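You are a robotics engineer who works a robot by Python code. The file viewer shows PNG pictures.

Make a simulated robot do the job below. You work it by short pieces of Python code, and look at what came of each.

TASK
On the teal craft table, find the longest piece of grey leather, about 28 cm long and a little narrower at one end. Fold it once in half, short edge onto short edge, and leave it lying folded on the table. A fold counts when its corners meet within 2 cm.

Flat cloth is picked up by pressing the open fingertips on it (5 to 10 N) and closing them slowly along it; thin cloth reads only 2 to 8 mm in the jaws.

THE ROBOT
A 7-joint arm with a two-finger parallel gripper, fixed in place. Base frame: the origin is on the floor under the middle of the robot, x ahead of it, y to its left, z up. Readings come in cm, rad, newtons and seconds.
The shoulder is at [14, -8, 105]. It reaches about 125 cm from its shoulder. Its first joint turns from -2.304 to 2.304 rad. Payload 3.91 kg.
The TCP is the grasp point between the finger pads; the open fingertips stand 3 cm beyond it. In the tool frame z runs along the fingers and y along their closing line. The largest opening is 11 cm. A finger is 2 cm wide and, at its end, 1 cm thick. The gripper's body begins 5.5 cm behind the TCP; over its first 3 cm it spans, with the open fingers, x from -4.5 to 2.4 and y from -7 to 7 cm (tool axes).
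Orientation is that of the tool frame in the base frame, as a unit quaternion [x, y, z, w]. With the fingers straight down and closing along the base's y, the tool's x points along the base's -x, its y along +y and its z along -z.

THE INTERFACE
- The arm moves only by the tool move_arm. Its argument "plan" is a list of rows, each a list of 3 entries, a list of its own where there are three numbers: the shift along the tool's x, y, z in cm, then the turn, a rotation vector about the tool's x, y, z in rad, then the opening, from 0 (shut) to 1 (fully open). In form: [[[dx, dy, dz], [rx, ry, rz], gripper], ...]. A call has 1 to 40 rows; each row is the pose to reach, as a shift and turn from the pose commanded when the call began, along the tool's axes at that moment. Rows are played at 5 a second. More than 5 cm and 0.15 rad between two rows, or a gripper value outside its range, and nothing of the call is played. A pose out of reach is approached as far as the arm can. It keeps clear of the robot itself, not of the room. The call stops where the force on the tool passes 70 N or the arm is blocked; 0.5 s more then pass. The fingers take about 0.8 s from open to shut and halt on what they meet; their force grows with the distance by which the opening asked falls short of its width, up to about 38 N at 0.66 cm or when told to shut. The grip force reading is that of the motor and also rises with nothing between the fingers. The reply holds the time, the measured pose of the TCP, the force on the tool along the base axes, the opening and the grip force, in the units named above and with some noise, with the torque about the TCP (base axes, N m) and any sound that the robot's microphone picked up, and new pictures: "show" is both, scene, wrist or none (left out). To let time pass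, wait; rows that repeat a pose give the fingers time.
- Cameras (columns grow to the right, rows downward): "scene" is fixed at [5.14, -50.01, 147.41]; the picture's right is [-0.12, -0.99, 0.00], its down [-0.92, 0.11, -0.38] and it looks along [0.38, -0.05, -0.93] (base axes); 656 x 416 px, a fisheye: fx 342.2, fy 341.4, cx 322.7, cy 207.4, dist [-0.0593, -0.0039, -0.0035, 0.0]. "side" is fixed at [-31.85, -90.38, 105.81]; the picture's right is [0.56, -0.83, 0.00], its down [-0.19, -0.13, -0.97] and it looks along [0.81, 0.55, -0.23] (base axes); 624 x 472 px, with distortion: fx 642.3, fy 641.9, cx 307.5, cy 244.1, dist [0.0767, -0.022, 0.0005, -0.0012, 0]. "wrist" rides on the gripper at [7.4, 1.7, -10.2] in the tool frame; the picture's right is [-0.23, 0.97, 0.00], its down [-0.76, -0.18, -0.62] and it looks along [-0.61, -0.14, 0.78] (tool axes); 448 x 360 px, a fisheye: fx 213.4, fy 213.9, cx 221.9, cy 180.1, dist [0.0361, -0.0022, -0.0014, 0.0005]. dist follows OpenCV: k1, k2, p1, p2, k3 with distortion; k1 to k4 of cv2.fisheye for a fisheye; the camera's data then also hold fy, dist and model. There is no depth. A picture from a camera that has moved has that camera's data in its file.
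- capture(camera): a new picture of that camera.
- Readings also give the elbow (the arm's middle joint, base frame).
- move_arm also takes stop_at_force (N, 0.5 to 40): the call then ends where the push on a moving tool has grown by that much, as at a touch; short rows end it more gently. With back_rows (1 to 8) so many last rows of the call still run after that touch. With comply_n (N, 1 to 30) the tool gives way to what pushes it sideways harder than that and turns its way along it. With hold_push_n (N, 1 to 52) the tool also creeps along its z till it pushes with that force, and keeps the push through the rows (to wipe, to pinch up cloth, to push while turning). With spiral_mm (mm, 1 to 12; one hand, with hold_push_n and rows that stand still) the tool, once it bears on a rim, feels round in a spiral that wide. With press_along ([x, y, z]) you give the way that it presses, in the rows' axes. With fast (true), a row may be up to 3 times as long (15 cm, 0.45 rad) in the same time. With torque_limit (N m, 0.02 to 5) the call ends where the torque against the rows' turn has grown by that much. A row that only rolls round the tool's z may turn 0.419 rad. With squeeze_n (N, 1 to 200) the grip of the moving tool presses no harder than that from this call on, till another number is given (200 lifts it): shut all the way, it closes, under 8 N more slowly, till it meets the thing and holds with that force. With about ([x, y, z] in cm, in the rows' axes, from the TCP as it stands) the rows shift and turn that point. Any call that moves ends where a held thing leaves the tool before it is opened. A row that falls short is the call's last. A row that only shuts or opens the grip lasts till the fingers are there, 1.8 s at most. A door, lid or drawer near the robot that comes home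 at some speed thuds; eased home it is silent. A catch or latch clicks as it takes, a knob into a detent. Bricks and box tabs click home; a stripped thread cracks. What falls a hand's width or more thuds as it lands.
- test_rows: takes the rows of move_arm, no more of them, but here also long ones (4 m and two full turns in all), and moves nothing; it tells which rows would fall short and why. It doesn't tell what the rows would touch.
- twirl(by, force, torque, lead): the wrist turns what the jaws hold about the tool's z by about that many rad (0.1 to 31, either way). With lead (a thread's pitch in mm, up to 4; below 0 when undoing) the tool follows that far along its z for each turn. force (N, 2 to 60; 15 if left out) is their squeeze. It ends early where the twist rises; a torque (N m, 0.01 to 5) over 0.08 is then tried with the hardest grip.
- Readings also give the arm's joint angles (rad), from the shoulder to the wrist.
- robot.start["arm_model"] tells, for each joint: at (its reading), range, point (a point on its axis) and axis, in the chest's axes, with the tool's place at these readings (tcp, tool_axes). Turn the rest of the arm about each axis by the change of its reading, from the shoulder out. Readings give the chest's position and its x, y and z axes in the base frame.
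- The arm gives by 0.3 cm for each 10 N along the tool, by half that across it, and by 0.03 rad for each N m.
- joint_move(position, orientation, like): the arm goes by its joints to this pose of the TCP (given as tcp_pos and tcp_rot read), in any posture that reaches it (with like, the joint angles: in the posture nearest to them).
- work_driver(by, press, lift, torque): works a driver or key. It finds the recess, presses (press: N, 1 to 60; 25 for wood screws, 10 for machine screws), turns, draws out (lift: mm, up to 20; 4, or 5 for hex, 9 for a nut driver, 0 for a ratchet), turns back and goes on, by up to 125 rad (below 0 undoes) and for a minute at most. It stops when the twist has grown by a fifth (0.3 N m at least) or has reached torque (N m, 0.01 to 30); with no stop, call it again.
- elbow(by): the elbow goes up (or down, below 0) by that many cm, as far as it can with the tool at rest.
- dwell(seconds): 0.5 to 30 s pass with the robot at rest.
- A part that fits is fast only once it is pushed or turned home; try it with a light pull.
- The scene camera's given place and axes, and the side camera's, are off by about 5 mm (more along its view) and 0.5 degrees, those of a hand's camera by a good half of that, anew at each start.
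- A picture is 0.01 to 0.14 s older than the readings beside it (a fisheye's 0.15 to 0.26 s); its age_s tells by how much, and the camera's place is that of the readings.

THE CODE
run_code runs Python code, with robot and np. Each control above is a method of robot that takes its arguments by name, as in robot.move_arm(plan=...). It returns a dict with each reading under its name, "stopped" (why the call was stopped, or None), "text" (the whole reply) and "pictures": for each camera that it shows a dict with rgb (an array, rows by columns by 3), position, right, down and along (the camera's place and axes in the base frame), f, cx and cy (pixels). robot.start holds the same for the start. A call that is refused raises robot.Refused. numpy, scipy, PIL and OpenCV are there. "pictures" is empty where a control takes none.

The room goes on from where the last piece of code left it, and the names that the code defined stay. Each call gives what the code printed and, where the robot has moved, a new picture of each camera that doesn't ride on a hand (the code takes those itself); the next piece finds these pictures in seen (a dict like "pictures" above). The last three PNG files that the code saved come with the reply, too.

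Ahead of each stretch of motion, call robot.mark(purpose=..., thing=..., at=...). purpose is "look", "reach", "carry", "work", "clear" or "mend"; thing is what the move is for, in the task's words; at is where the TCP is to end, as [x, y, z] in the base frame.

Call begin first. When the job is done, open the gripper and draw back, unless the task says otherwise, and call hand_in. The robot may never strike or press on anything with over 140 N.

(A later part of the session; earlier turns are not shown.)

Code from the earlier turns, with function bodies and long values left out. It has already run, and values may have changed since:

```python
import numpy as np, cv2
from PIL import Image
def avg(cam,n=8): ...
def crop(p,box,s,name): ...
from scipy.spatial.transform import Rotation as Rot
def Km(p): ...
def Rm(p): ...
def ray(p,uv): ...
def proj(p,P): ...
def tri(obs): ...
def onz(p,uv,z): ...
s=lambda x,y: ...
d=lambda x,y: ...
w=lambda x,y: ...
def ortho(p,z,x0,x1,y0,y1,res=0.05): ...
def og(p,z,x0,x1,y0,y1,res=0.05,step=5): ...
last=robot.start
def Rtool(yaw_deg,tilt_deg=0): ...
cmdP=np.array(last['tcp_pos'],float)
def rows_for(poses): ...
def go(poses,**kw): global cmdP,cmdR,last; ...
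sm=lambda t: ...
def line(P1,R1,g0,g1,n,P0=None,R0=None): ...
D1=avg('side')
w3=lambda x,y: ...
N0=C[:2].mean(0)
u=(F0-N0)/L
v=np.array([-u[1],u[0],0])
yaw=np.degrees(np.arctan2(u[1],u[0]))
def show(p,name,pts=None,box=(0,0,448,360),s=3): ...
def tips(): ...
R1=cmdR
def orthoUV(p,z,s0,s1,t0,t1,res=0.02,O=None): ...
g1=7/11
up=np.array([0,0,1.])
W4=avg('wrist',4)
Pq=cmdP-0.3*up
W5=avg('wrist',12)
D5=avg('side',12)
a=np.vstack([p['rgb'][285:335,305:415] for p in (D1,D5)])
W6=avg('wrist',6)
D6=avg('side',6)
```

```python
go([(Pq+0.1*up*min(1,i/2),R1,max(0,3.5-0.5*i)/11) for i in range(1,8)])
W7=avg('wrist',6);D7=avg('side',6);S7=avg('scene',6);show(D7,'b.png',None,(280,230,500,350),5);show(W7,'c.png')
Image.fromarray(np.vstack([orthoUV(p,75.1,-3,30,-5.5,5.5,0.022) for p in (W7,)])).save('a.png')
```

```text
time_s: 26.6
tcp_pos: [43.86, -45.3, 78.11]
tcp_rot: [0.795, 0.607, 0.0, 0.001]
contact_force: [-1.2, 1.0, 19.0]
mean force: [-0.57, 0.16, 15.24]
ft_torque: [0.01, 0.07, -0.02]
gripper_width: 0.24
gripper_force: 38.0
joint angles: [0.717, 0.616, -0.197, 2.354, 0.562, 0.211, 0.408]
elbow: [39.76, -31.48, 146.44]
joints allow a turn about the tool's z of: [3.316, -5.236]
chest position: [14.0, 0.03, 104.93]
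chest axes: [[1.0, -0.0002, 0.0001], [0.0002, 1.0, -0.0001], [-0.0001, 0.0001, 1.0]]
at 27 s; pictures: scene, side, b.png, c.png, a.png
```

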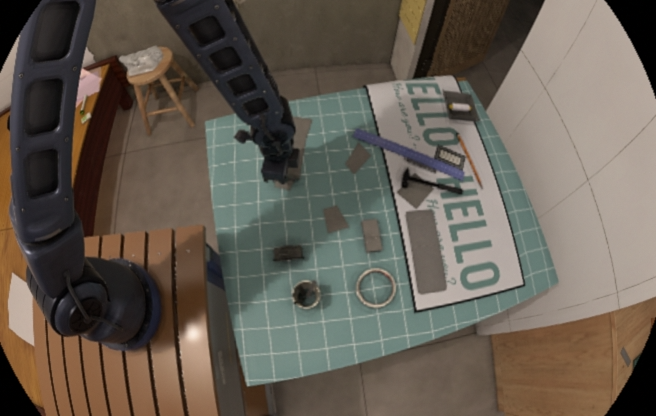

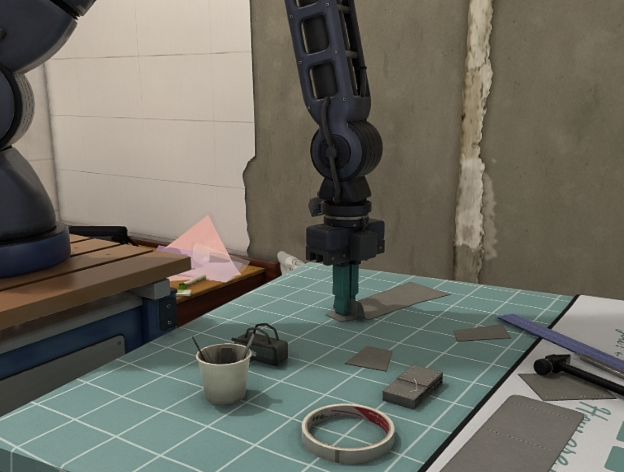

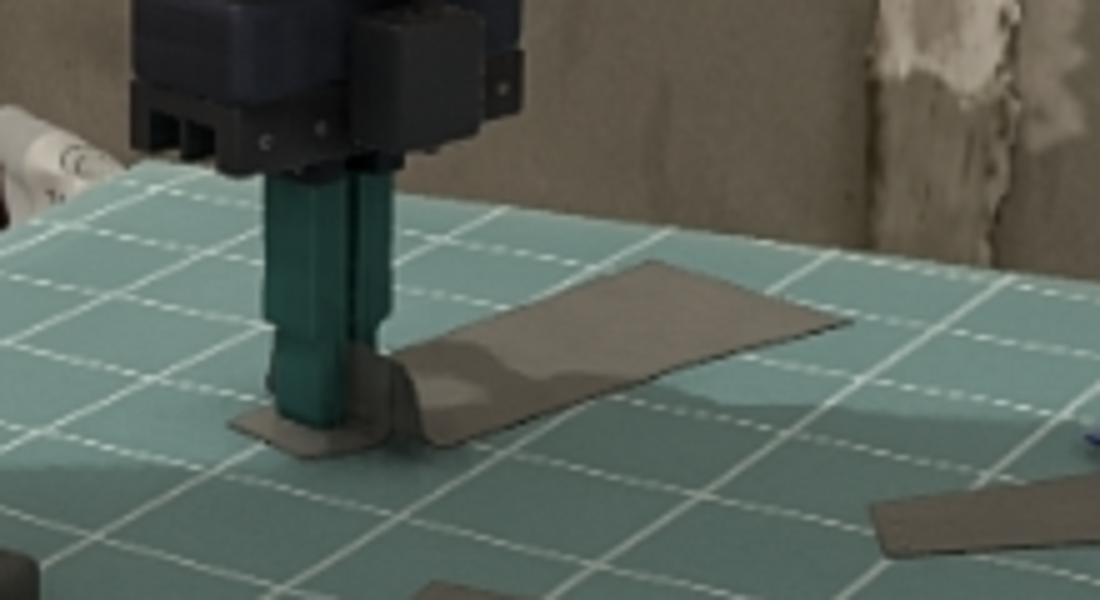

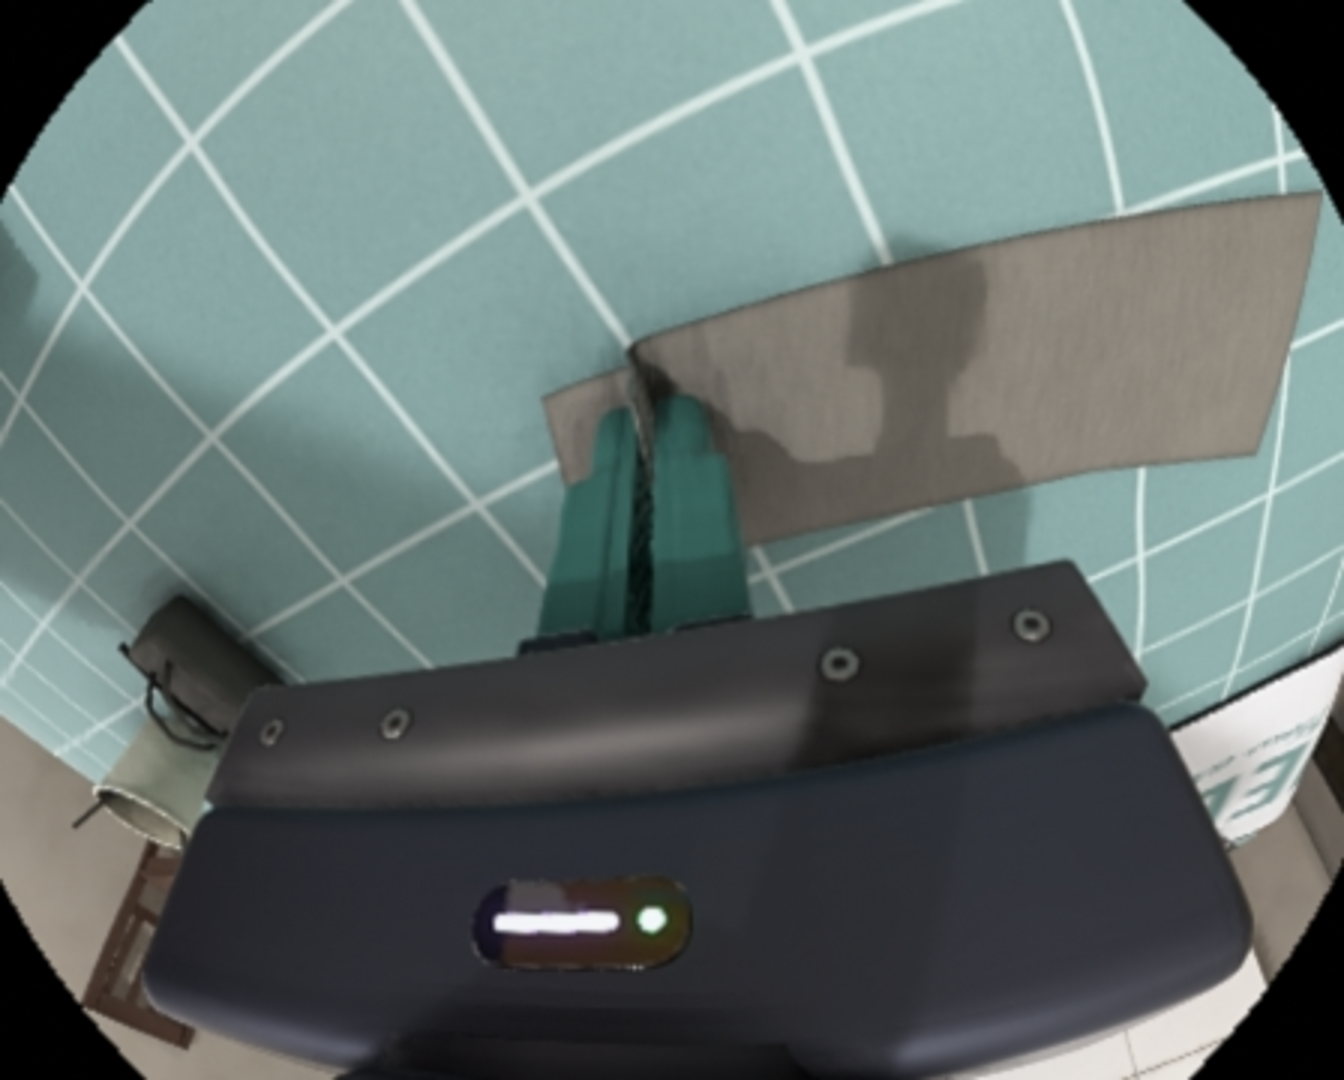

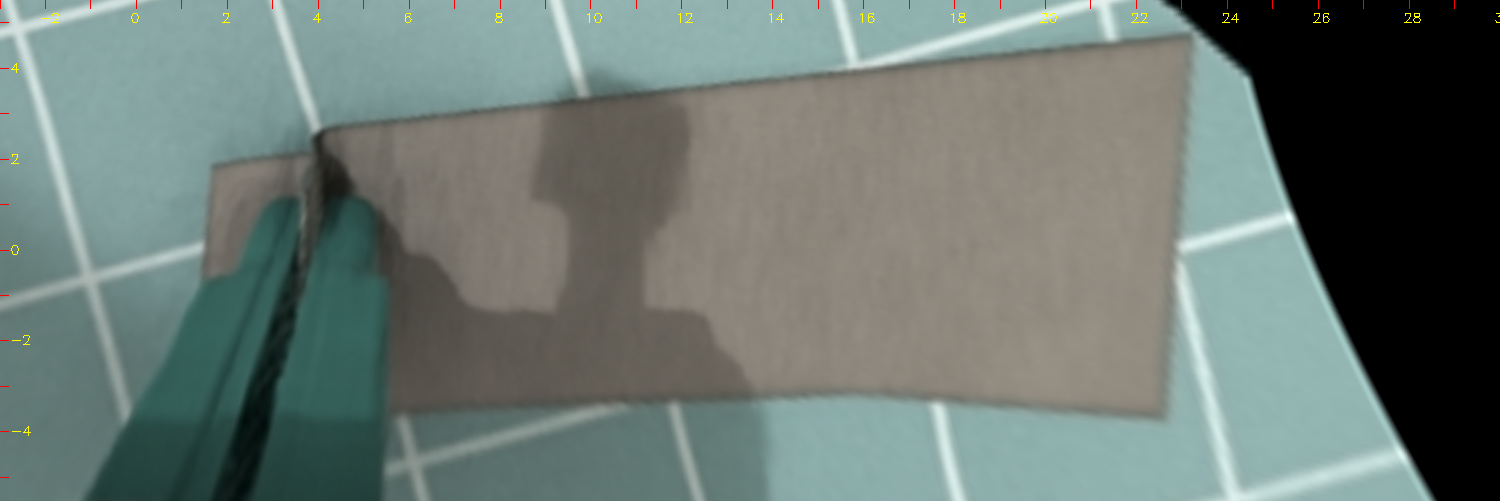

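```python
from scipy.interpolate import CubicSpline, PchipInterpolator
def pose(s,t,h,tilt,g=0,dyaw=0):
    R=Rtool(yaw+dyaw,tilt);E=N0+s*u+t*v;E[2]=75+h
    return (E-R.apply([0,0,3]),R,g)
def tipST(r=None):
    r=last if r is None else r
    R=Rot.from_quat(r['tcp_rot']);E=np.array(r['tcp_pos'])+R.apply([0,0,3]);z=R.apply([0,0,1]);x=R.apply([1,0,0])
    return np.round([(E-N0)@u,(E-N0)@v,E[2]-75,np.degrees(np.arctan2(-z@u,-z[2])),np.degrees(np.arctan2(-x@u,x@v))],2)
def path(keys,n,ease=True):
    K=np.array(keys,float);dd=np.r_[0,np.cumsum(np.linalg.norm(np.diff(K[:,:4],axis=0)*[1,1,1,0.1],axis=1)+1e-3)];f=PchipInterpolator(dd/dd[-1],K)
    return [pose(*f(sm(t) if ease else t)) for t in np.arange(1,n+1)/n]
print(tipST())
s0,t0=tipST()[:2]
poses=path([(s0,t0,-0.1,0),(4.2,t0,2,0),(5.0,0.15,4.2,3),(6.5,0.2,6.3,9),(8.5,0.25,7.8,17)],12)
robot.mark(purpose="work",thing="fold the grey leather: lift its narrow end over toward the wide end",at=poses[-1][0].round(1).tolist())
go(poses);print(tipST())
def look(n=6):
    global W,D,S
    W=avg('wrist',n);D=avg('side',n);S=avg('scene',n)
    show(D,'b.png',None,(290,220,500,350),6);show(W,'c.png')
    Image.fromarray(np.vstack([orthoUV(p,75.1,-3,30,-7,7,0.022) for p in (W,S)])).save('a.png')
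look()
```

```text
[ 4.06  0.1   0.11 -0.09  0.11]
time_s: 29.3
tcp_pos: [48.82, -46.52, 85.55]
tcp_rot: [0.787, 0.599, -0.089, -0.115]
contact_force: [-0.1, -0.5, -0.2]
ft_torque: [0.01, -0.04, 0.01]
gripper_width: 0.24
gripper_force: 37.6
joint angles: [0.291, 0.635, -0.583, 2.159, 0.276, 0.705, 0.784]
elbow: [46.79, -20.62, 146.32]
joints allow a turn about the tool's z of: [2.967, -5.061]
chest position: [14.01, 0.01, 104.93]
chest axes: [[1.0, -0.0002, 0.0], [0.0002, 1.0, 0.0001], [0.0, -0.0001, 1.0]]
[ 8.3   0.24  7.68 16.73 -0.04]
at 29 s; pictures: scene, side, b.png, c.png, a.png
```

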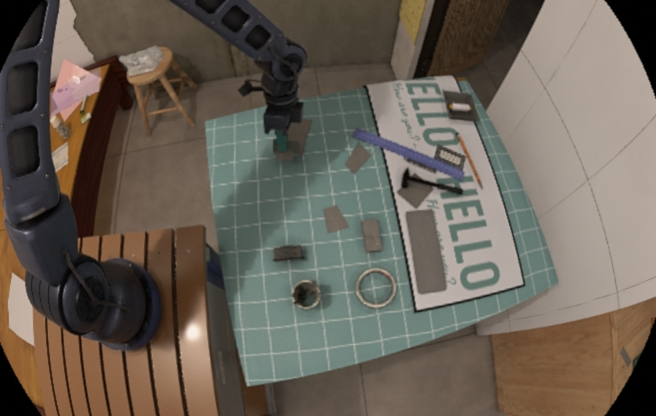

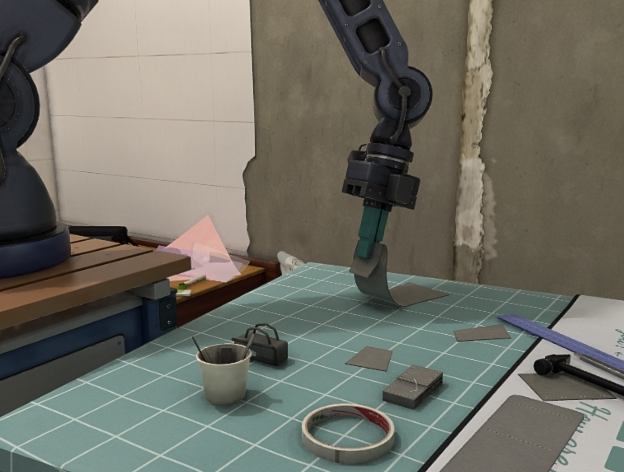

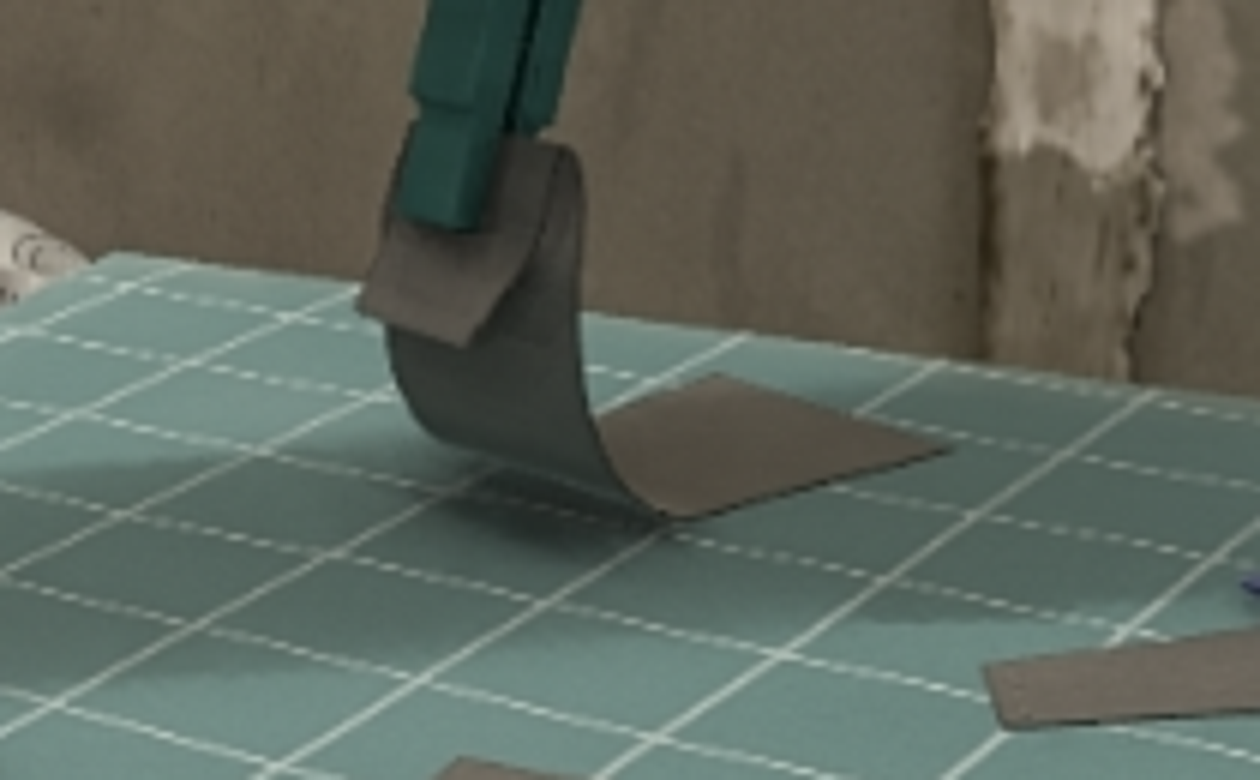

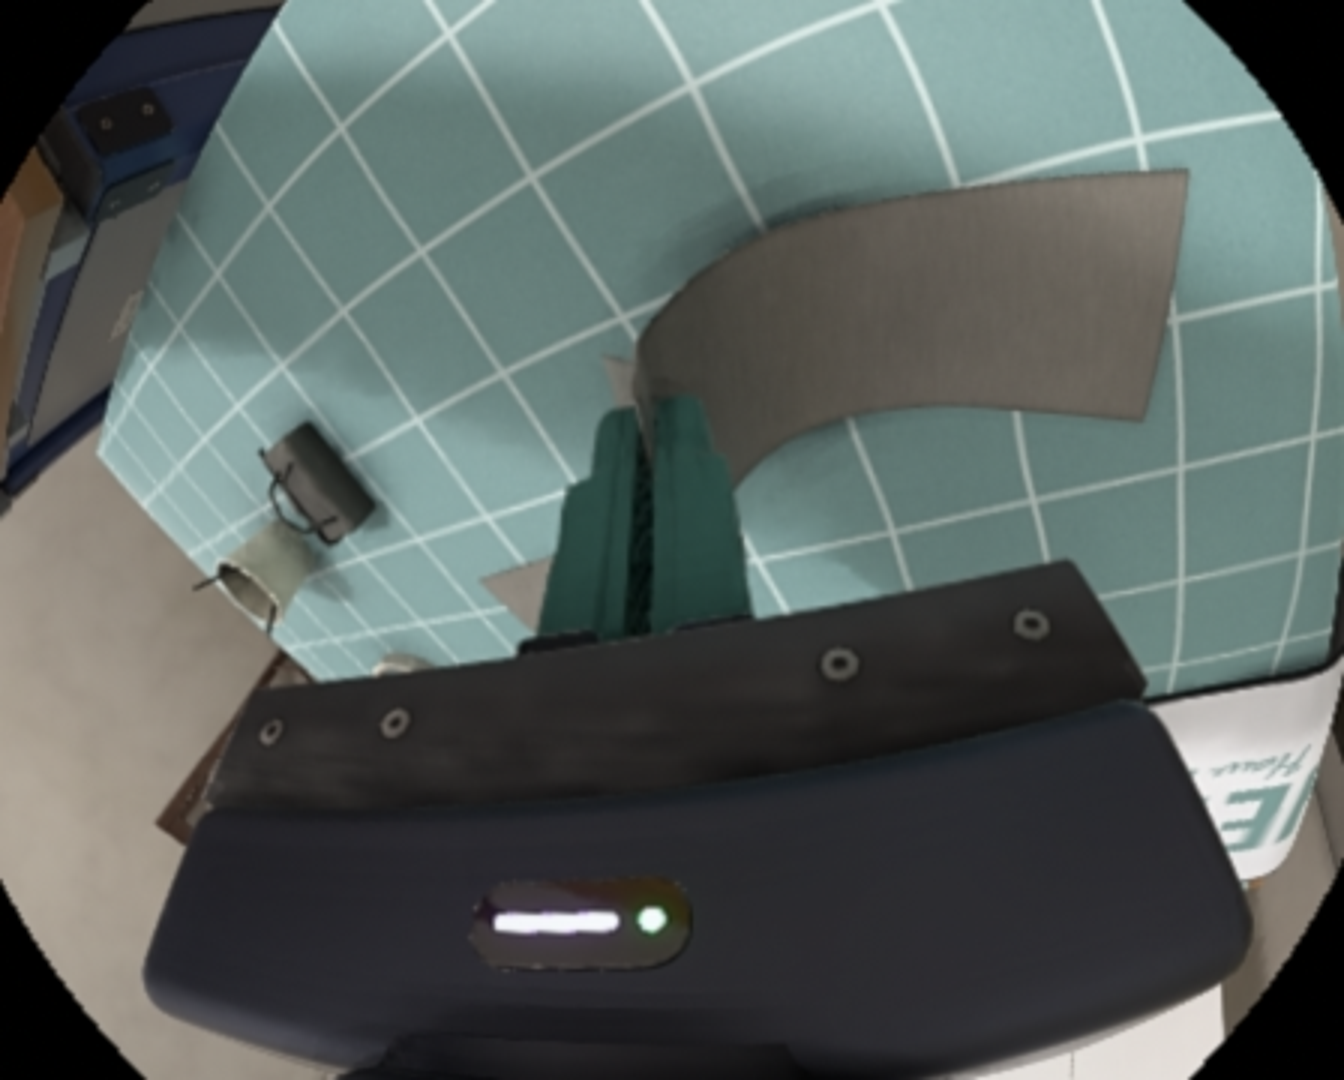

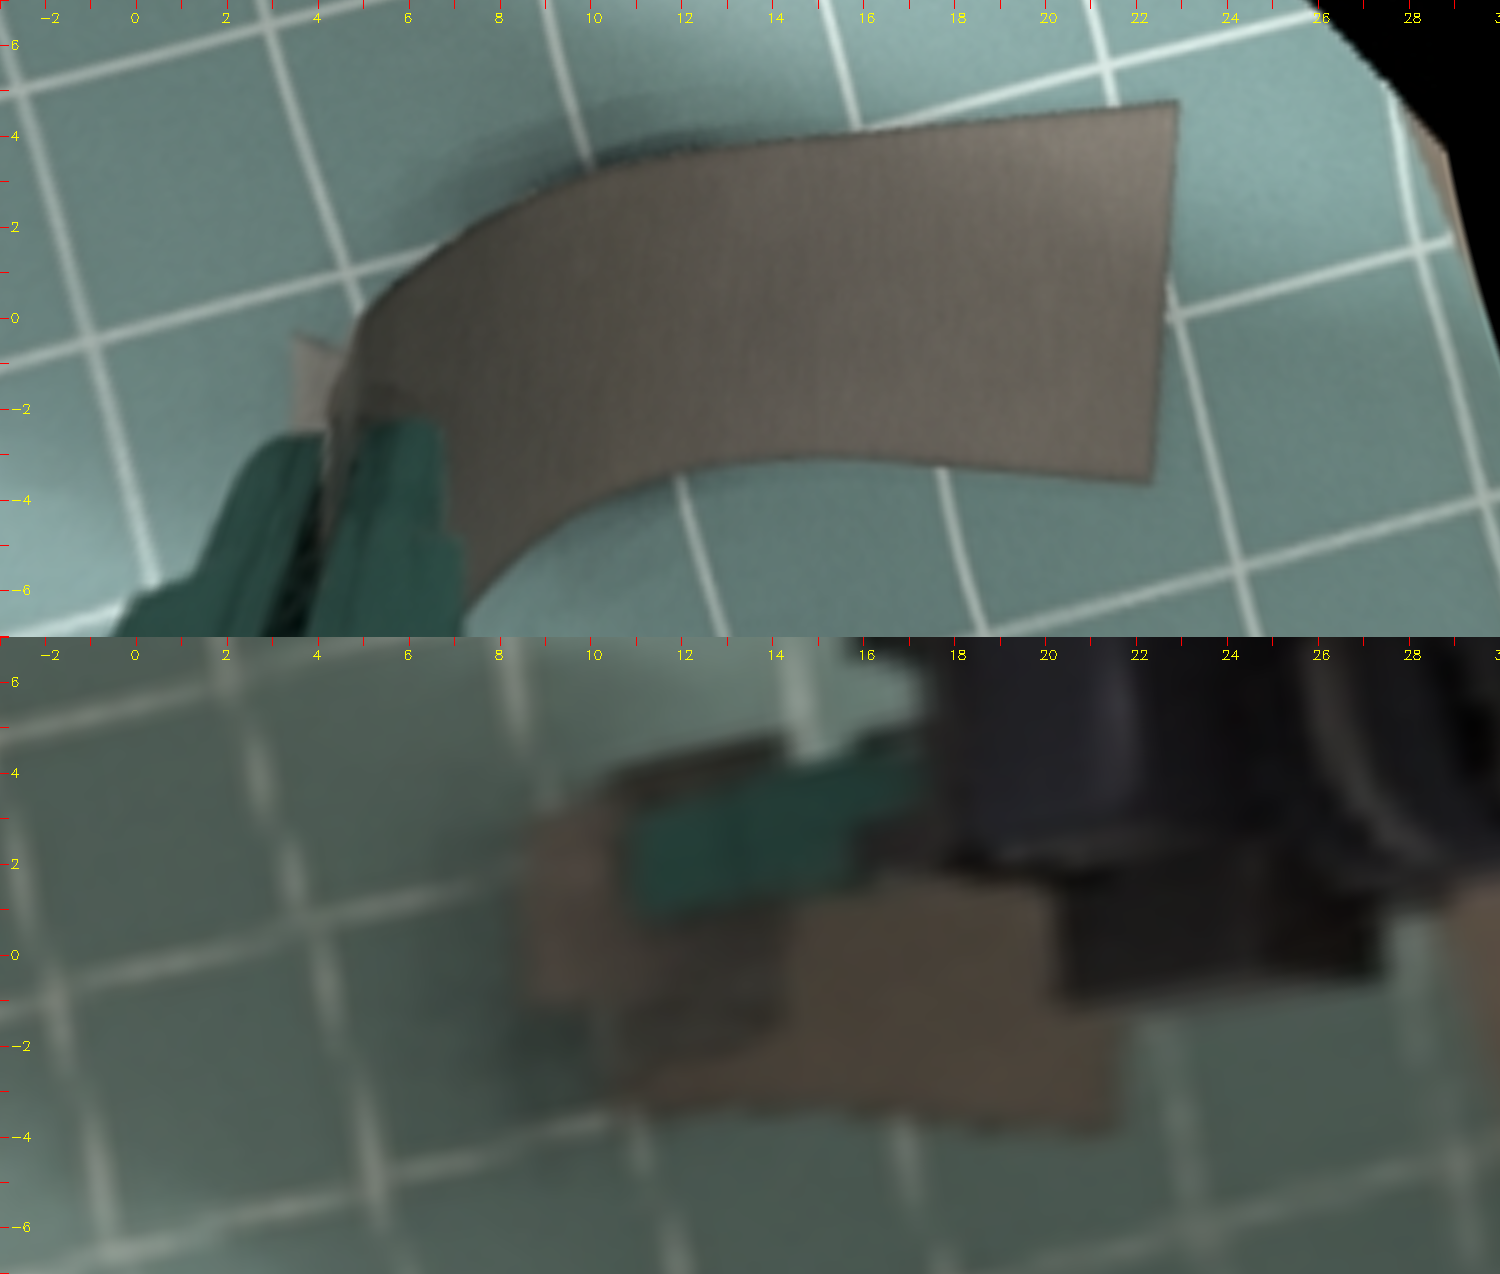

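```python
import shutil,time
print(shutil.which('gcc'),shutil.which('cc'))
try:
    import numba; print('numba')
except Exception as e: print(e)
from scipy.optimize import minimize
tl=lambda m:np.interp(m,[0,27.6],[1.85,4.2]); tr=lambda m:np.interp(m,[0,7.3,20.5,27.6],[-1.85,-3.65,-3.45,-4.2])
wid=lambda m:tl(m)-tr(m)
def elast(Lg,sW,E,tilt,mE=8.7,n=38,th0=None):
    ds=(27.6-mE)/n;m=27.6-(np.arange(n)+.5)*ds;w_=wid(m)
    thE=np.radians(90+tilt)
    def xy(th): return sW-np.cumsum(np.cos(th))*ds,np.cumsum(np.sin(th))*ds
    def f(th):
        x,z=xy(th);k=np.diff(np.r_[th,thE]);wk=w_.copy();wk[-1]*=2
        e=.5*Lg**3*np.sum(wk*k*k)/ds+np.sum(w_*z)*ds+2000*np.sum(np.minimum(z,0)**2)
        gk=Lg**3*wk*k/ds;g=-gk+np.r_[0,gk[:-1]]
        gz=w_*ds+4000*np.minimum(z,0);g+=np.cumsum(gz[::-1])[::-1]*np.cos(th)*ds
        return e/100,g/100
    th=np.clip(np.linspace(-1,1,n),0,1)*thE if th0 is None else th0
    r=minimize(f,th,jac=True,method='SLSQP',constraints=[{'type':'eq','fun':lambda th:np.array([xy(th)[0][-1]-E[0],xy(th)[1][-1]-E[1]]),'jac':lambda th:np.array([np.sin(th)*ds,np.cos(th)*ds])}],options={'maxiter':600,'ftol':1e-10})
    x,z=xy(r.x);return np.r_[sW,x],np.r_[0,z],27.6-np.arange(n+1)*ds,r.x
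def P3(s,t,h): 
    P=N0+np.outer(s,u)+np.outer(t,v);P[:,2]=75.05+np.array(h);return P
def overlay(p,box,sc,curves):
    im=np.array(Image.fromarray(p['rgb']).crop(box).resize(((box[2]-box[0])*sc,(box[3]-box[1])*sc),Image.BICUBIC))
    im=np.clip(im*1.4,0,255).astype(np.uint8)
    for P,c in curves:
        q=(proj(p,P)-box[:2]+.5)*sc;cv2.polylines(im,[q.round().astype(np.int32)],False,c,1,cv2.LINE_AA)
    return im
cur=[]
for Lg,c in((1.5,(255,0,0)),(2.5,(255,255,0)),(3.5,(0,0,255))):
    x,z,m,th=elast(Lg,22.7,(8.4,7.65),16.7);off=np.interp(m,[8.7,27.6],[0.2,0.55])
    print(Lg,'contact s',x[z<0.03].min().round(1),'min s',x.min().round(2))
    cur+=[(P3(x,tl(m)+off,z),c),(P3(x,tr(m)+off,z),c)]
Image.fromarray(overlay(W,(180,40,420,190),6,cur)).save('a.png')
Image.fromarray(overlay(D,(335,230,465,320),10,[(P+[0,0,-0.25],c) for P,c in cur])).save('b.png')
```

```text
None None
No module named 'numba'
1.5 contact s 14.2 min s 8.37
2.5 contact s 15.2 min s 8.32
3.5 contact s 15.7 min s 8.28
at 29 s; pictures: a.png, b.png
```

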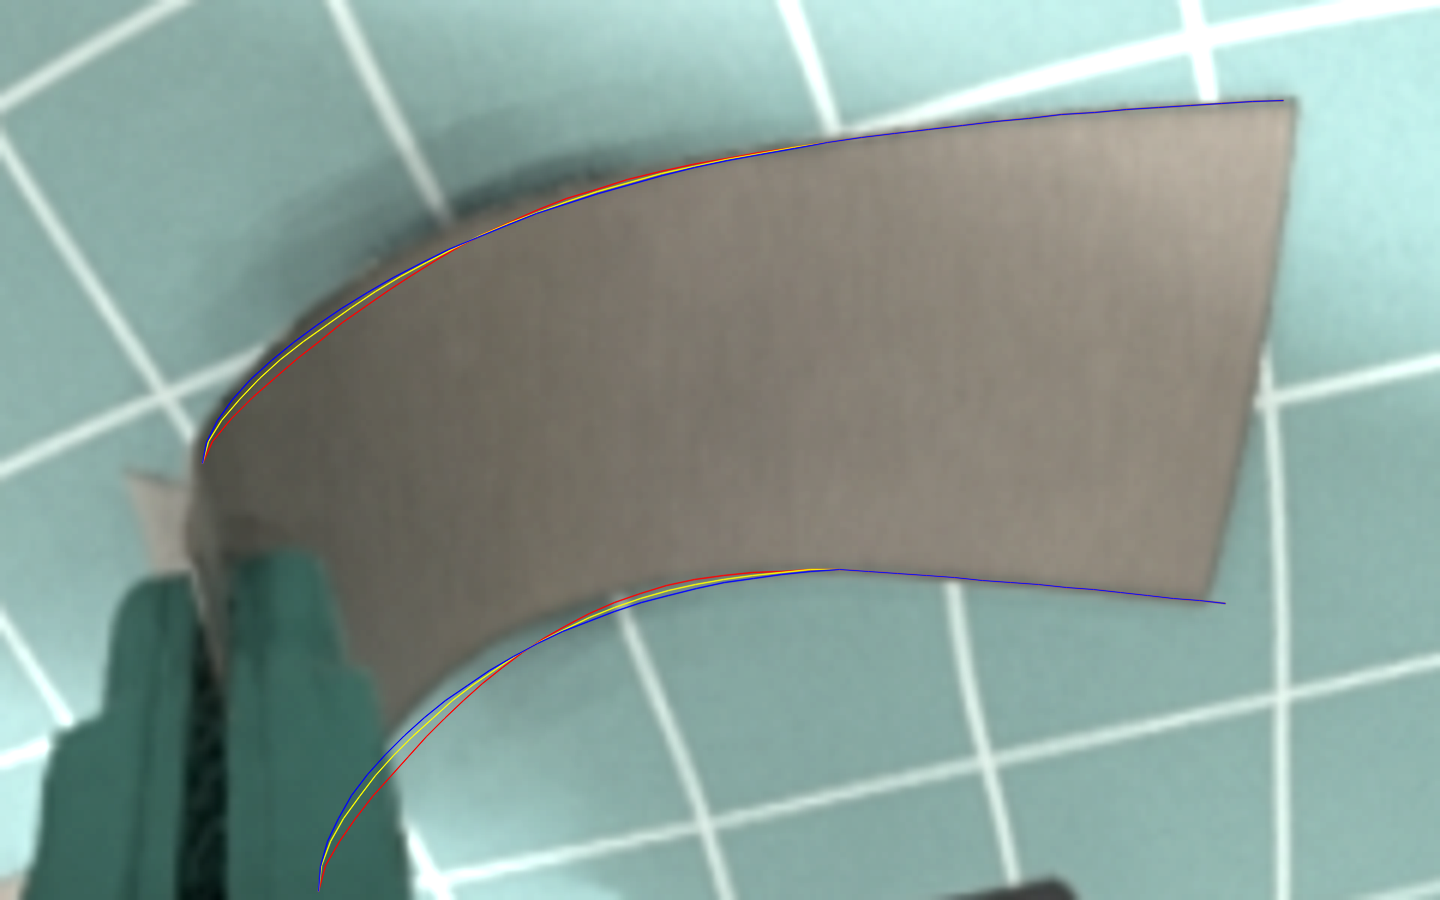

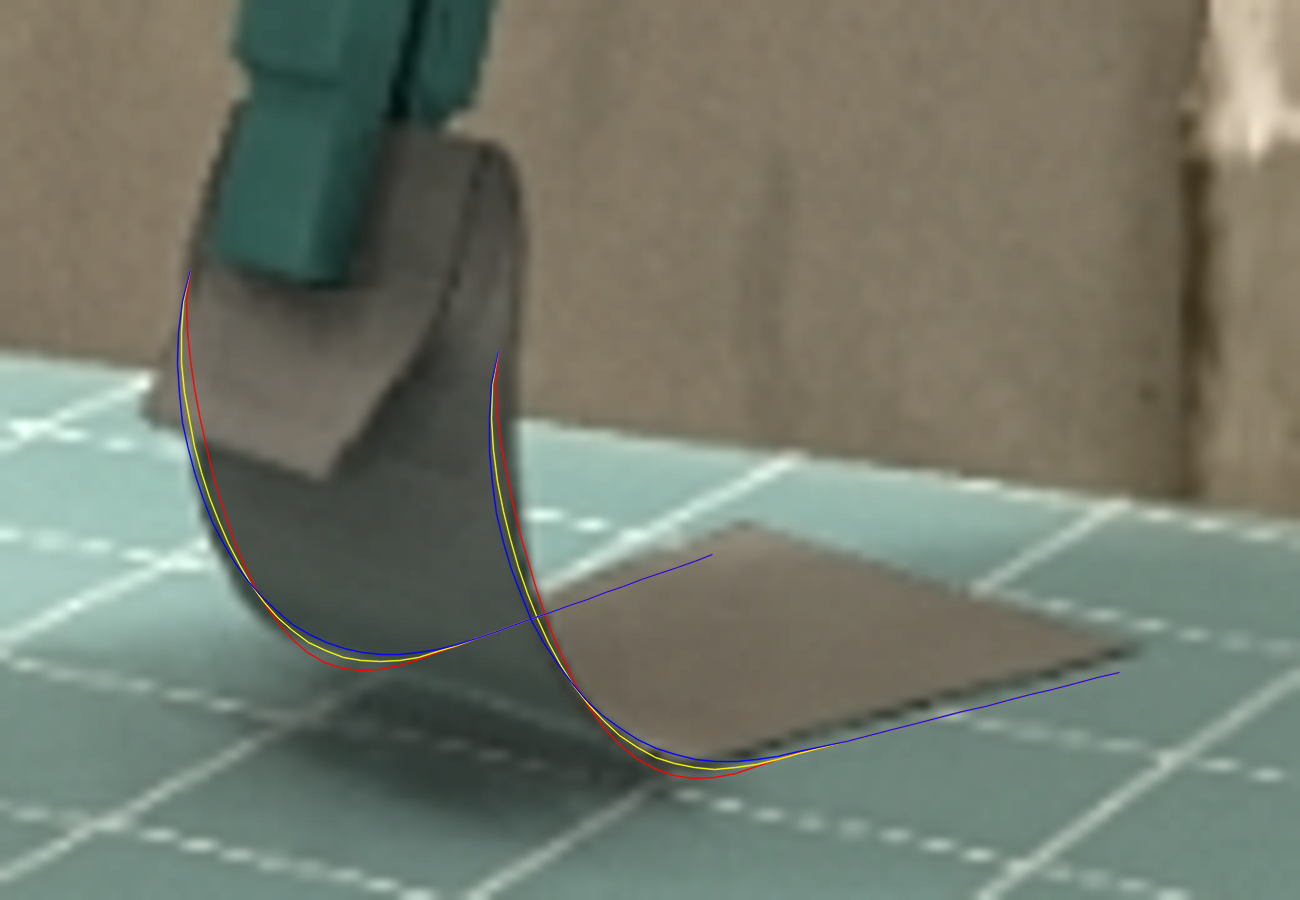

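```python
src='''
import numpy as np
tl=lambda m:np.interp(m,[0,27.6],[1.85,4.2]); tr=lambda m:np.interp(m,[0,7.3,20.5,27.6],[-1.85,-3.65,-3.45,-4.2])
wid=lambda m:tl(m)-tr(m)
def sim(X0,cases,T,dt=2e-4,rec=0.1,damp=4.0):
    # cases: dict(Lg,mu,muf,keys=[(t,s,h,tilt,gap)]) ; s,h = tip of the body-side finger's inner face ; X0 complex nodes from narrow end
    B=len(cases);N=len(X0);m=np.linspace(0,27.6,N);ds=m[1];w=wid(m);M=w*ds;M[[0,-1]]*=.75
    X=np.tile(X0,(B,1));V=np.zeros_like(X);g=981
    Lg=np.array([c['Lg'] for c in cases])[:,None];mu=np.array([c['mu'] for c in cases])[:,None];muf=np.array([c['muf'] for c in cases])[:,None]
    kb=Lg**3*g*w[1:-1]/ds;ks=(w[1:]*ds)*1800**2;kc=M*1500**2;cc=M*900
    ns=int(T/dt);ts=np.arange(ns+1)*dt
    Q=np.array([[np.interp(ts,np.array(c['keys'])[:,0],np.array(c['keys'])[:,j]) for j in range(1,5)] for c in cases])
    E=Q[:,0]+1j*Q[:,1];Z=-1j*np.exp(-1j*np.radians(Q[:,2]));G=Q[:,3];Y=Z*1j
    held=(m>2.5)&(m<8.6);loc=((X0-E[0,0])/Z[0,0])[held]
    A=np.zeros((4,B,N));out=[];free=np.zeros(B,bool)
    def contact(k,d,n,vrel,mu):
        on=d<0;vn=(vrel*n.conj()).real;vt=(vrel*n.conj()).imag
        fn=np.where(on,np.maximum(-kc*d-cc*vn,0),0);a=np.where(on,A[k]+vt*dt,0);lim=mu*fn
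        a=np.clip(a,-lim/kc,lim/kc);A[k]=a;ft=np.clip(-kc*a-cc*vt,-lim,lim)
        return (fn+1j*ft)*n
    def box(p,c,hx,hy,r):
        q=p-c;dx=np.abs(q.real)-hx+r;dy=np.abs(q.imag)-hy+r;ox=np.maximum(dx,0);oy=np.maximum(dy,0);o=np.hypot(ox,oy)
        n=np.where(o>1e-9,(ox*np.sign(q.real)+1j*oy*np.sign(q.imag))/np.maximum(o,1e-9),np.where(dx>dy,np.sign(q.real),1j*np.sign(q.imag)))
        return o+np.minimum(np.maximum(dx,dy),0)-r,n
    one=np.full((B,N),1j)
    for i in range(ns):
        e=X[:,1:]-X[:,:-1];l=np.abs(e);t=e/l;dv=(V[:,1:]-V[:,:-1])*t.conj()
        f=(ks*(l-ds)+ks*1.5e-4*dv.real)*t
        th=np.angle(t[:,1:]*t[:,:-1].conj());om=dv.imag/l
        mo=kb*th+w[1:-1]*12*(om[:,1:]-om[:,:-1]);tq=np.zeros_like(l);tq[:,1:]+=mo;tq[:,:-1]-=mo
        f=f+1j*t*tq/l
        F=np.zeros_like(X);F[:,:-1]+=f;F[:,1:]-=f;F+=-1j*g*M-damp*M*V
        F+=contact(0,X.imag,one,V,mu)
        z=Z[:,i,None];p=(X-E[:,i,None])/z;gap=G[:,i,None]
        vb=(E[:,i+1,None]+p*Z[:,i+1,None]-X)/dt;vg=-(G[:,i+1,None]-gap)/dt*Y[:,i,None]
        free|=G[:,i]>0.45;fr=free[:,None]
        d,n=box(p,-4.25+0.5j,4.35,0.6,0.35);F+=contact(1,np.where(fr,d,1),n*z,V-vb,muf)
        d,n=box(p,-4.25-1j*(gap+.5),4.35,0.6,0.35);F+=contact(2,np.where(fr,d,1),n*z,V-vb-vg,muf)
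        d,n=box(p,-11.5-.5j*gap,3.1,7,0.35);F+=contact(3,d,n*z,V-vb,0.5)
        V+=F/M*dt
        if not free.all():
            tgt=E[:,i+1,None]+loc*Z[:,i+1,None];V[:,held]=np.where(fr,V[:,held],(tgt-X[:,held])/dt)
        X+=V*dt
        if i%int(round(rec/dt))==0: out.append((X.copy(),E[:,i].copy(),Z[:,i].copy(),G[:,i].copy()))
    return out
'''
open('rod.py','w').write(src)
import importlib,sys,os; sys.path.insert(0,os.getcwd()); import rod; importlib.reload(rod)
print(os.cpu_count())
def init(Lg,sW,E,tilt,N=56):
    x,z,m,th=elast(Lg,sW,E,tilt);mm=np.linspace(0,27.6,N);Zt=-1j*np.exp(-1j*np.radians(tilt));Ec=E[0]+1j*E[1]
    X=np.interp(mm,m[::-1],x[::-1])+1j*np.maximum(0,np.interp(mm,m[::-1],z[::-1]))
    ap=5.55
    for i,a in enumerate(mm):
        if a<8.7:
            X[i]=Ec+Zt*(-(8.7-a)-0.0j) if a>ap else Ec+Zt*(-(8.7-2*ap+a)*1-0.3j)
    return X
def draw(out,idx,frames,name,sc=9):
    Wd,H=int(30*sc),int(15*sc);im=np.full((H*len(idx),Wd*len(frames),3),255,np.uint8)
    for r,b in enumerate(idx):
        for c,fi in enumerate(frames):
            X,E,Z,G=[o[b] for o in out[fi]];tile=np.full((H,Wd,3),255,np.uint8)
            pp=lambda q:np.c_[(np.real(q)-2)*sc,H-8-np.imag(q)*sc].round().astype(np.int32)
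            for y0 in(0,-G-1): cv2.fillPoly(tile,[pp(E+Z*np.array([1j*y0,1j*(y0+1),-8.5+1j*(y0+1),-8.5+1j*y0]))],(0,160,140))
            cv2.polylines(tile,[pp(X)],False,(0,0,0),1,cv2.LINE_AA);cv2.rectangle(tile,(0,0),(Wd-1,H-1),(200,200,200),1)
            im[r*H:(r+1)*H,c*Wd:(c+1)*Wd]=tile
    Image.fromarray(im).save(name)
X0=init(2.5,22.7,(8.4,7.65),16.7)
def strat(sE,hE,tilt,gap,back,rise):
    Zt=-1j*np.exp(-1j*np.radians(tilt))
    return [(0,8.4,7.65,16.7,0.3),(0.3,8.4,7.65,16.7,0.3),(0.8,12,6.8,16.7+.6*(tilt-16.7),0.3),(1.4,sE,hE,tilt,0.3),(1.6,sE,hE,tilt,0.3),(2.6,sE,hE,tilt,gap),(3.8,sE+back,hE+rise,tilt,gap),(4.2,sE+back+1,hE+rise+5,tilt,gap),(5,sE+back+1,hE+rise+5,tilt,gap)]
cases=[dict(Lg=Lg,mu=0.6,muf=1.0,keys=strat(*st)) for st in[(14,2,45,8,10,3),(13,1.5,20,8,0,10)] for Lg in(1.5,2.2,3,3.6)]
t_=time.time();out=rod.sim(X0,cases,4.6);print(time.time()-t_)
for b,c in enumerate(cases): X=out[-1][0][b];print(c['Lg'],np.round([X[0].real,X[-1].real,X.imag.max()],1))
draw(out,range(len(cases)),[15,19,22,26,31,45],'a.png')
```

```text
2
17.10293984413147
1.5 [22.  22.7  1.3]
2.2 [20.7 22.7  2. ]
3 [-5.  22.5 -0. ]
3.6 [-4.6 23.  -0. ]
1.5 [20.3 22.7  1.4]
2.2 [-4.9 22.7 -0. ]
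3 [-4.7 22.9 -0. ]
3.6 [-5.4 22.1 -0. ]
at 29 s; pictures: a.png
```

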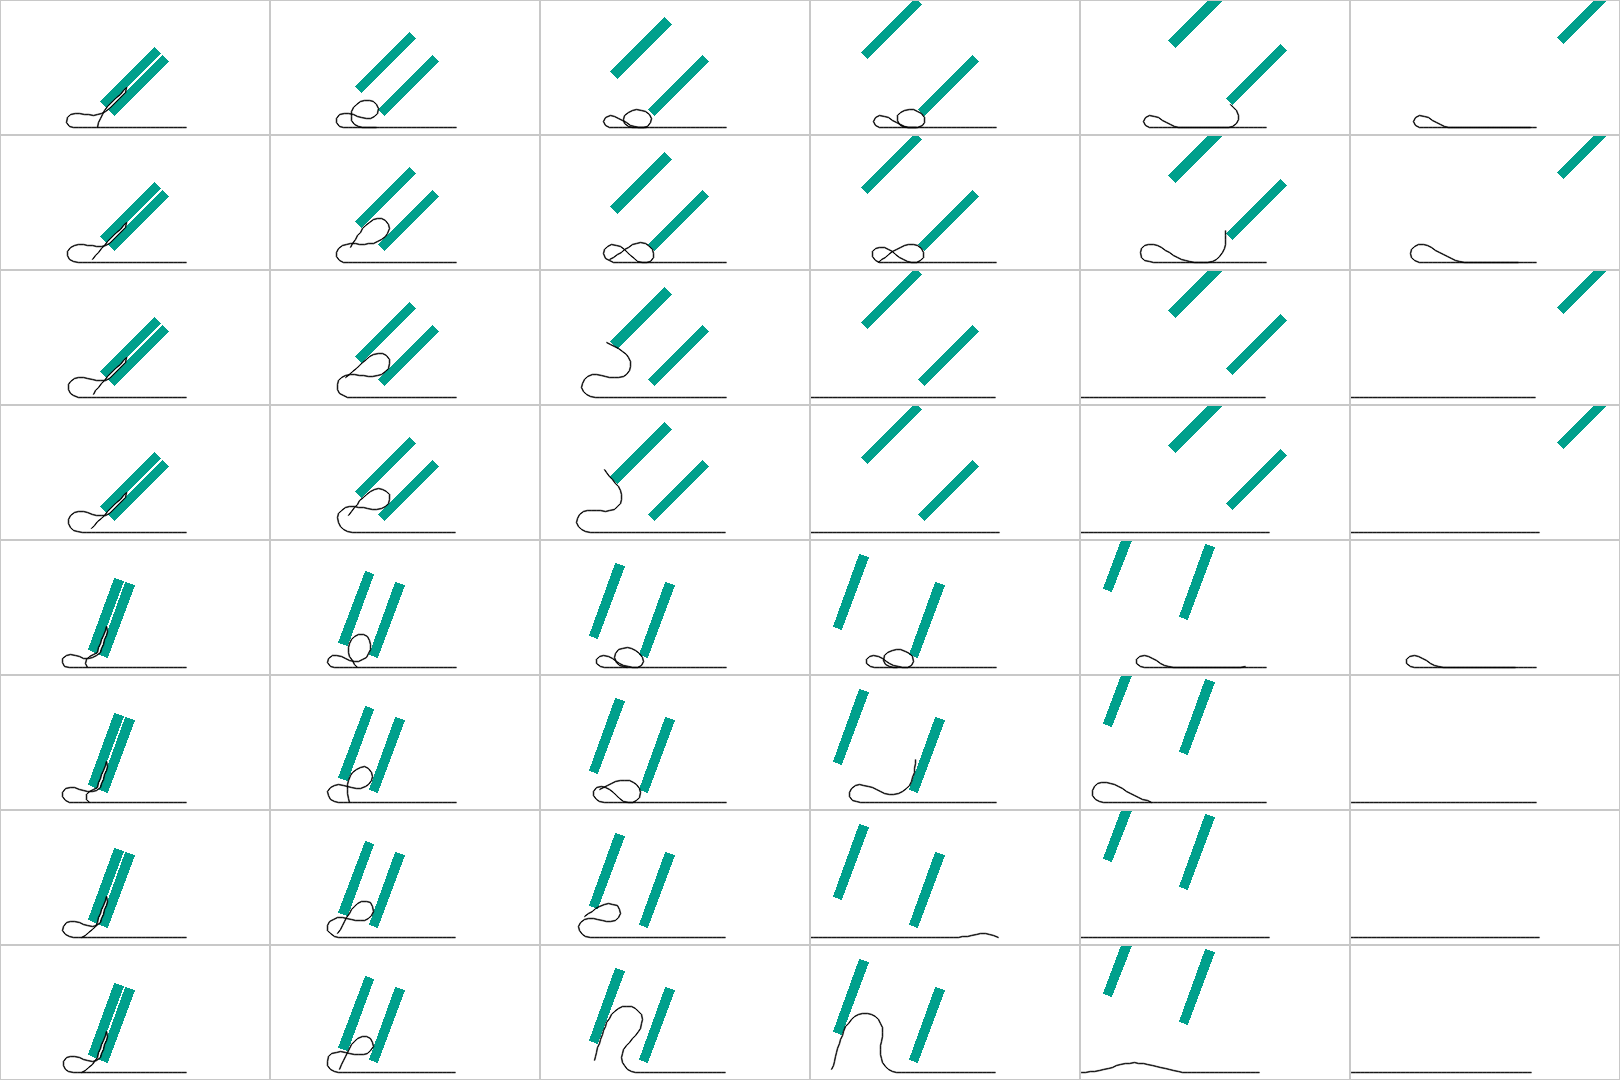

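```python
im=np.full((700,1600,3),255,np.uint8)
for j,(E,ti) in enumerate([((11,7.5),10),((13,7),25),((15,5),20),((15,4.5),50)]):
    for Lg,c in((1.5,(255,0,0)),(2,(255,160,0)),(2.5,(0,160,0)),(3,(0,200,200)),(3.5,(0,0,255))):
        x,z,m,th=elast(Lg,22.7,E,ti)
        cv2.polylines(im,[np.c_[(x-6)*40+(j%2)*800,340-z*40+(j//2)*350].round().astype(np.int32)],False,c,1,cv2.LINE_AA)
Image.fromarray(im).save('a.png')
```

```text
at 29 s; pictures: a.png
```

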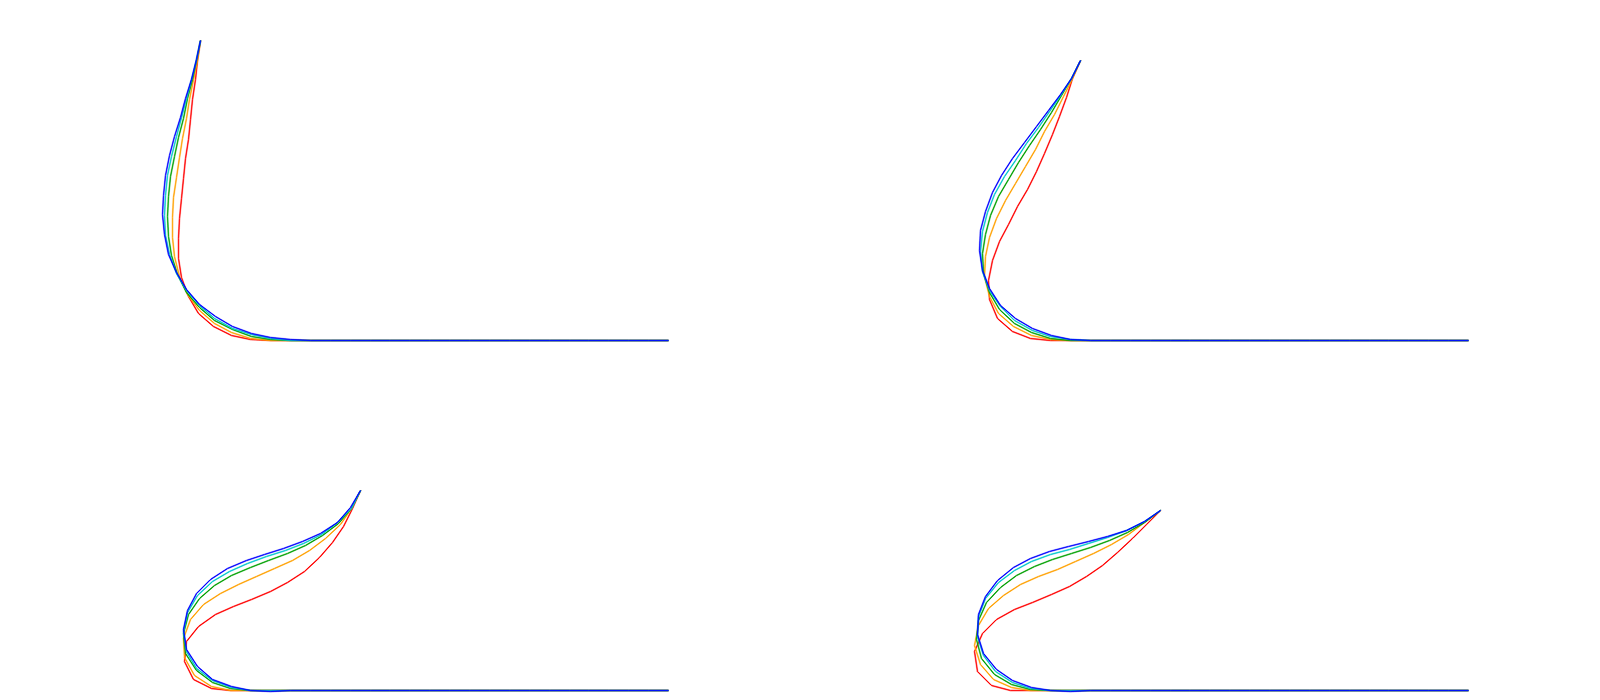

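```python
src2=src.replace("A=np.zeros((4,B,N))","A=np.zeros((5,B,N));nt=9;bi=np.arange(B)[:,None];J=np.zeros((B,nt),int);ok=np.zeros((B,nt),bool)").replace("        V+=F/M*dt","""        if i%20==0:
            Dm=np.abs(X[:,:nt,None]-.5*(X[:,None,11:34]+X[:,None,12:35]));J=Dm.argmin(2)+11;ok=(Dm.min(2)<0.7)&(J-np.arange(nt)>4)
        tj=t[bi,J];q=(X[:,:nt]-X[bi,J])*tj.conj();al=np.clip(q.real/ds,0,1)
        d=np.ones((B,N));d[:,:nt]=np.where(ok,-q.imag-0.2,1);n=one.copy();n[:,:nt]=-1j*tj
        vr=np.zeros_like(V);vr[:,:nt]=V[:,:nt]-V[bi,J]*(1-al)-V[bi,J+1]*al
        Fs=contact(4,d*.4,n,vr*.4,mu);F+=Fs
        np.add.at(F,(bi,J),-Fs[:,:nt]*(1-al));np.add.at(F,(bi,J+1),-Fs[:,:nt]*al)
        V+=F/M*dt""")
open('rod.py','w').write(src2);importlib.reload(rod)
pre=lambda sE,hE,tilt:[(0,8.4,7.65,16.7,0.3),(0.1,8.4,7.65,16.7,0.3),(0.5,12,6.8,16.7+.6*(tilt-16.7),0.3),(1.0,sE,hE,tilt,0.3),(1.1,sE,hE,tilt,0.3)]
def holdup(sE,hE,tilt,gap=10.7):   # tail-side finger stays, the other one moves away
    Yt=np.exp(-1j*np.radians(tilt));E2=sE+1j*hE+Yt*(gap-.3)
    return pre(sE,hE,tilt)+[(2.3,E2.real,E2.imag,tilt,gap),(2.5,E2.real,E2.imag,tilt,gap),(3.7,E2.real,E2.imag+7,tilt,gap)]
def slide(sE,hE,tilt,gap,back,rise):
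    return pre(sE,hE,tilt)+[(2.1,sE+1,hE,tilt,gap),(3.3,sE+back,hE+rise,tilt,gap),(3.7,sE+back+1,hE+rise+5,tilt,gap)]
sts=[holdup(14,1.0,0),holdup(15.5,1.8,0),slide(16,2,55,8,10,2)]
cases=[dict(Lg=Lg,mu=0.5,muf=1.0,keys=k) for k in sts for Lg in(1.5,2.2,3,3.6)]
t_=time.time();out=rod.sim(X0,cases,4.1);print(time.time()-t_)
for b,c in enumerate(cases): X=out[-1][0][b];print(c['Lg'],np.round([X[0].real,X[-1].real,X.imag.max()],1))
draw(out,range(len(cases)),[10,14,18,24,28,40],'a.png')
```

```text
Traceback (most recent call last):
  File "code18", line 10, in <module>
    open('rod.py','w').write(src2);importlib.reload(rod)
                                   ~~~~~~~~~~~~~~~~^^^^^
ImportError: module rod not in sys.modules
at 29 s; pictures: none, as the robot has not moved
```

```python
ns_={};exec(src2,ns_);sim=ns_['sim']
pre=lambda sE,hE,tilt:[(0,8.4,7.65,16.7,0.3),(0.1,8.4,7.65,16.7,0.3),(0.5,12,6.8,16.7+.6*(tilt-16.7),0.3),(1.0,sE,hE,tilt,0.3),(1.1,sE,hE,tilt,0.3)]
def holdup(sE,hE,tilt,gap=10.7):   # tail-side finger stays, the other one moves away
    Yt=np.exp(-1j*np.radians(tilt));E2=sE+1j*hE+Yt*(gap-.3)
    return pre(sE,hE,tilt)+[(2.3,E2.real,E2.imag,tilt,gap),(2.5,E2.real,E2.imag,tilt,gap),(3.7,E2.real,E2.imag+7,tilt,gap)]
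def slide(sE,hE,tilt,gap,back,rise):
    return pre(sE,hE,tilt)+[(2.1,sE+1,hE,tilt,gap),(3.3,sE+back,hE+rise,tilt,gap),(3.7,sE+back+1,hE+rise+5,tilt,gap)]
sts=[holdup(14,1.0,0),holdup(15.5,1.8,0),slide(16,2,55,8,10,2)]
cases=[dict(Lg=Lg,mu=0.5,muf=1.0,keys=k) for k in sts for Lg in(1.5,2.2,3,3.6)]
t_=time.time();out=sim(X0,cases,4.1);print(time.time()-t_)
for b,c in enumerate(cases): X=out[-1][0][b];print(c['Lg'],np.round([X[0].real,X[-1].real,X.imag.max()],1))
draw(out,range(len(cases)),[10,14,18,24,28,40],'a.png')
```

```text
34.635382413864136
1.5 [23.  22.7  1.3]
2.2 [23.2 22.7  2. ]
3 [22.1 22.5  2.7]
3.6 [-5.3 22.3  0. ]
1.5 [25.4 22.7  1.4]
2.2 [24.6 22.7  2. ]
3 [24.1 22.6  2.8]
3.6 [22.4 22.4  3.4]
1.5 [25.9 22.7  1.3]
2.2 [ 9.5 22.7  2.3]
3 [15.5 22.3  2.4]
3.6 [-5.5 22.1 -0. ]
at 29 s; pictures: a.png
```

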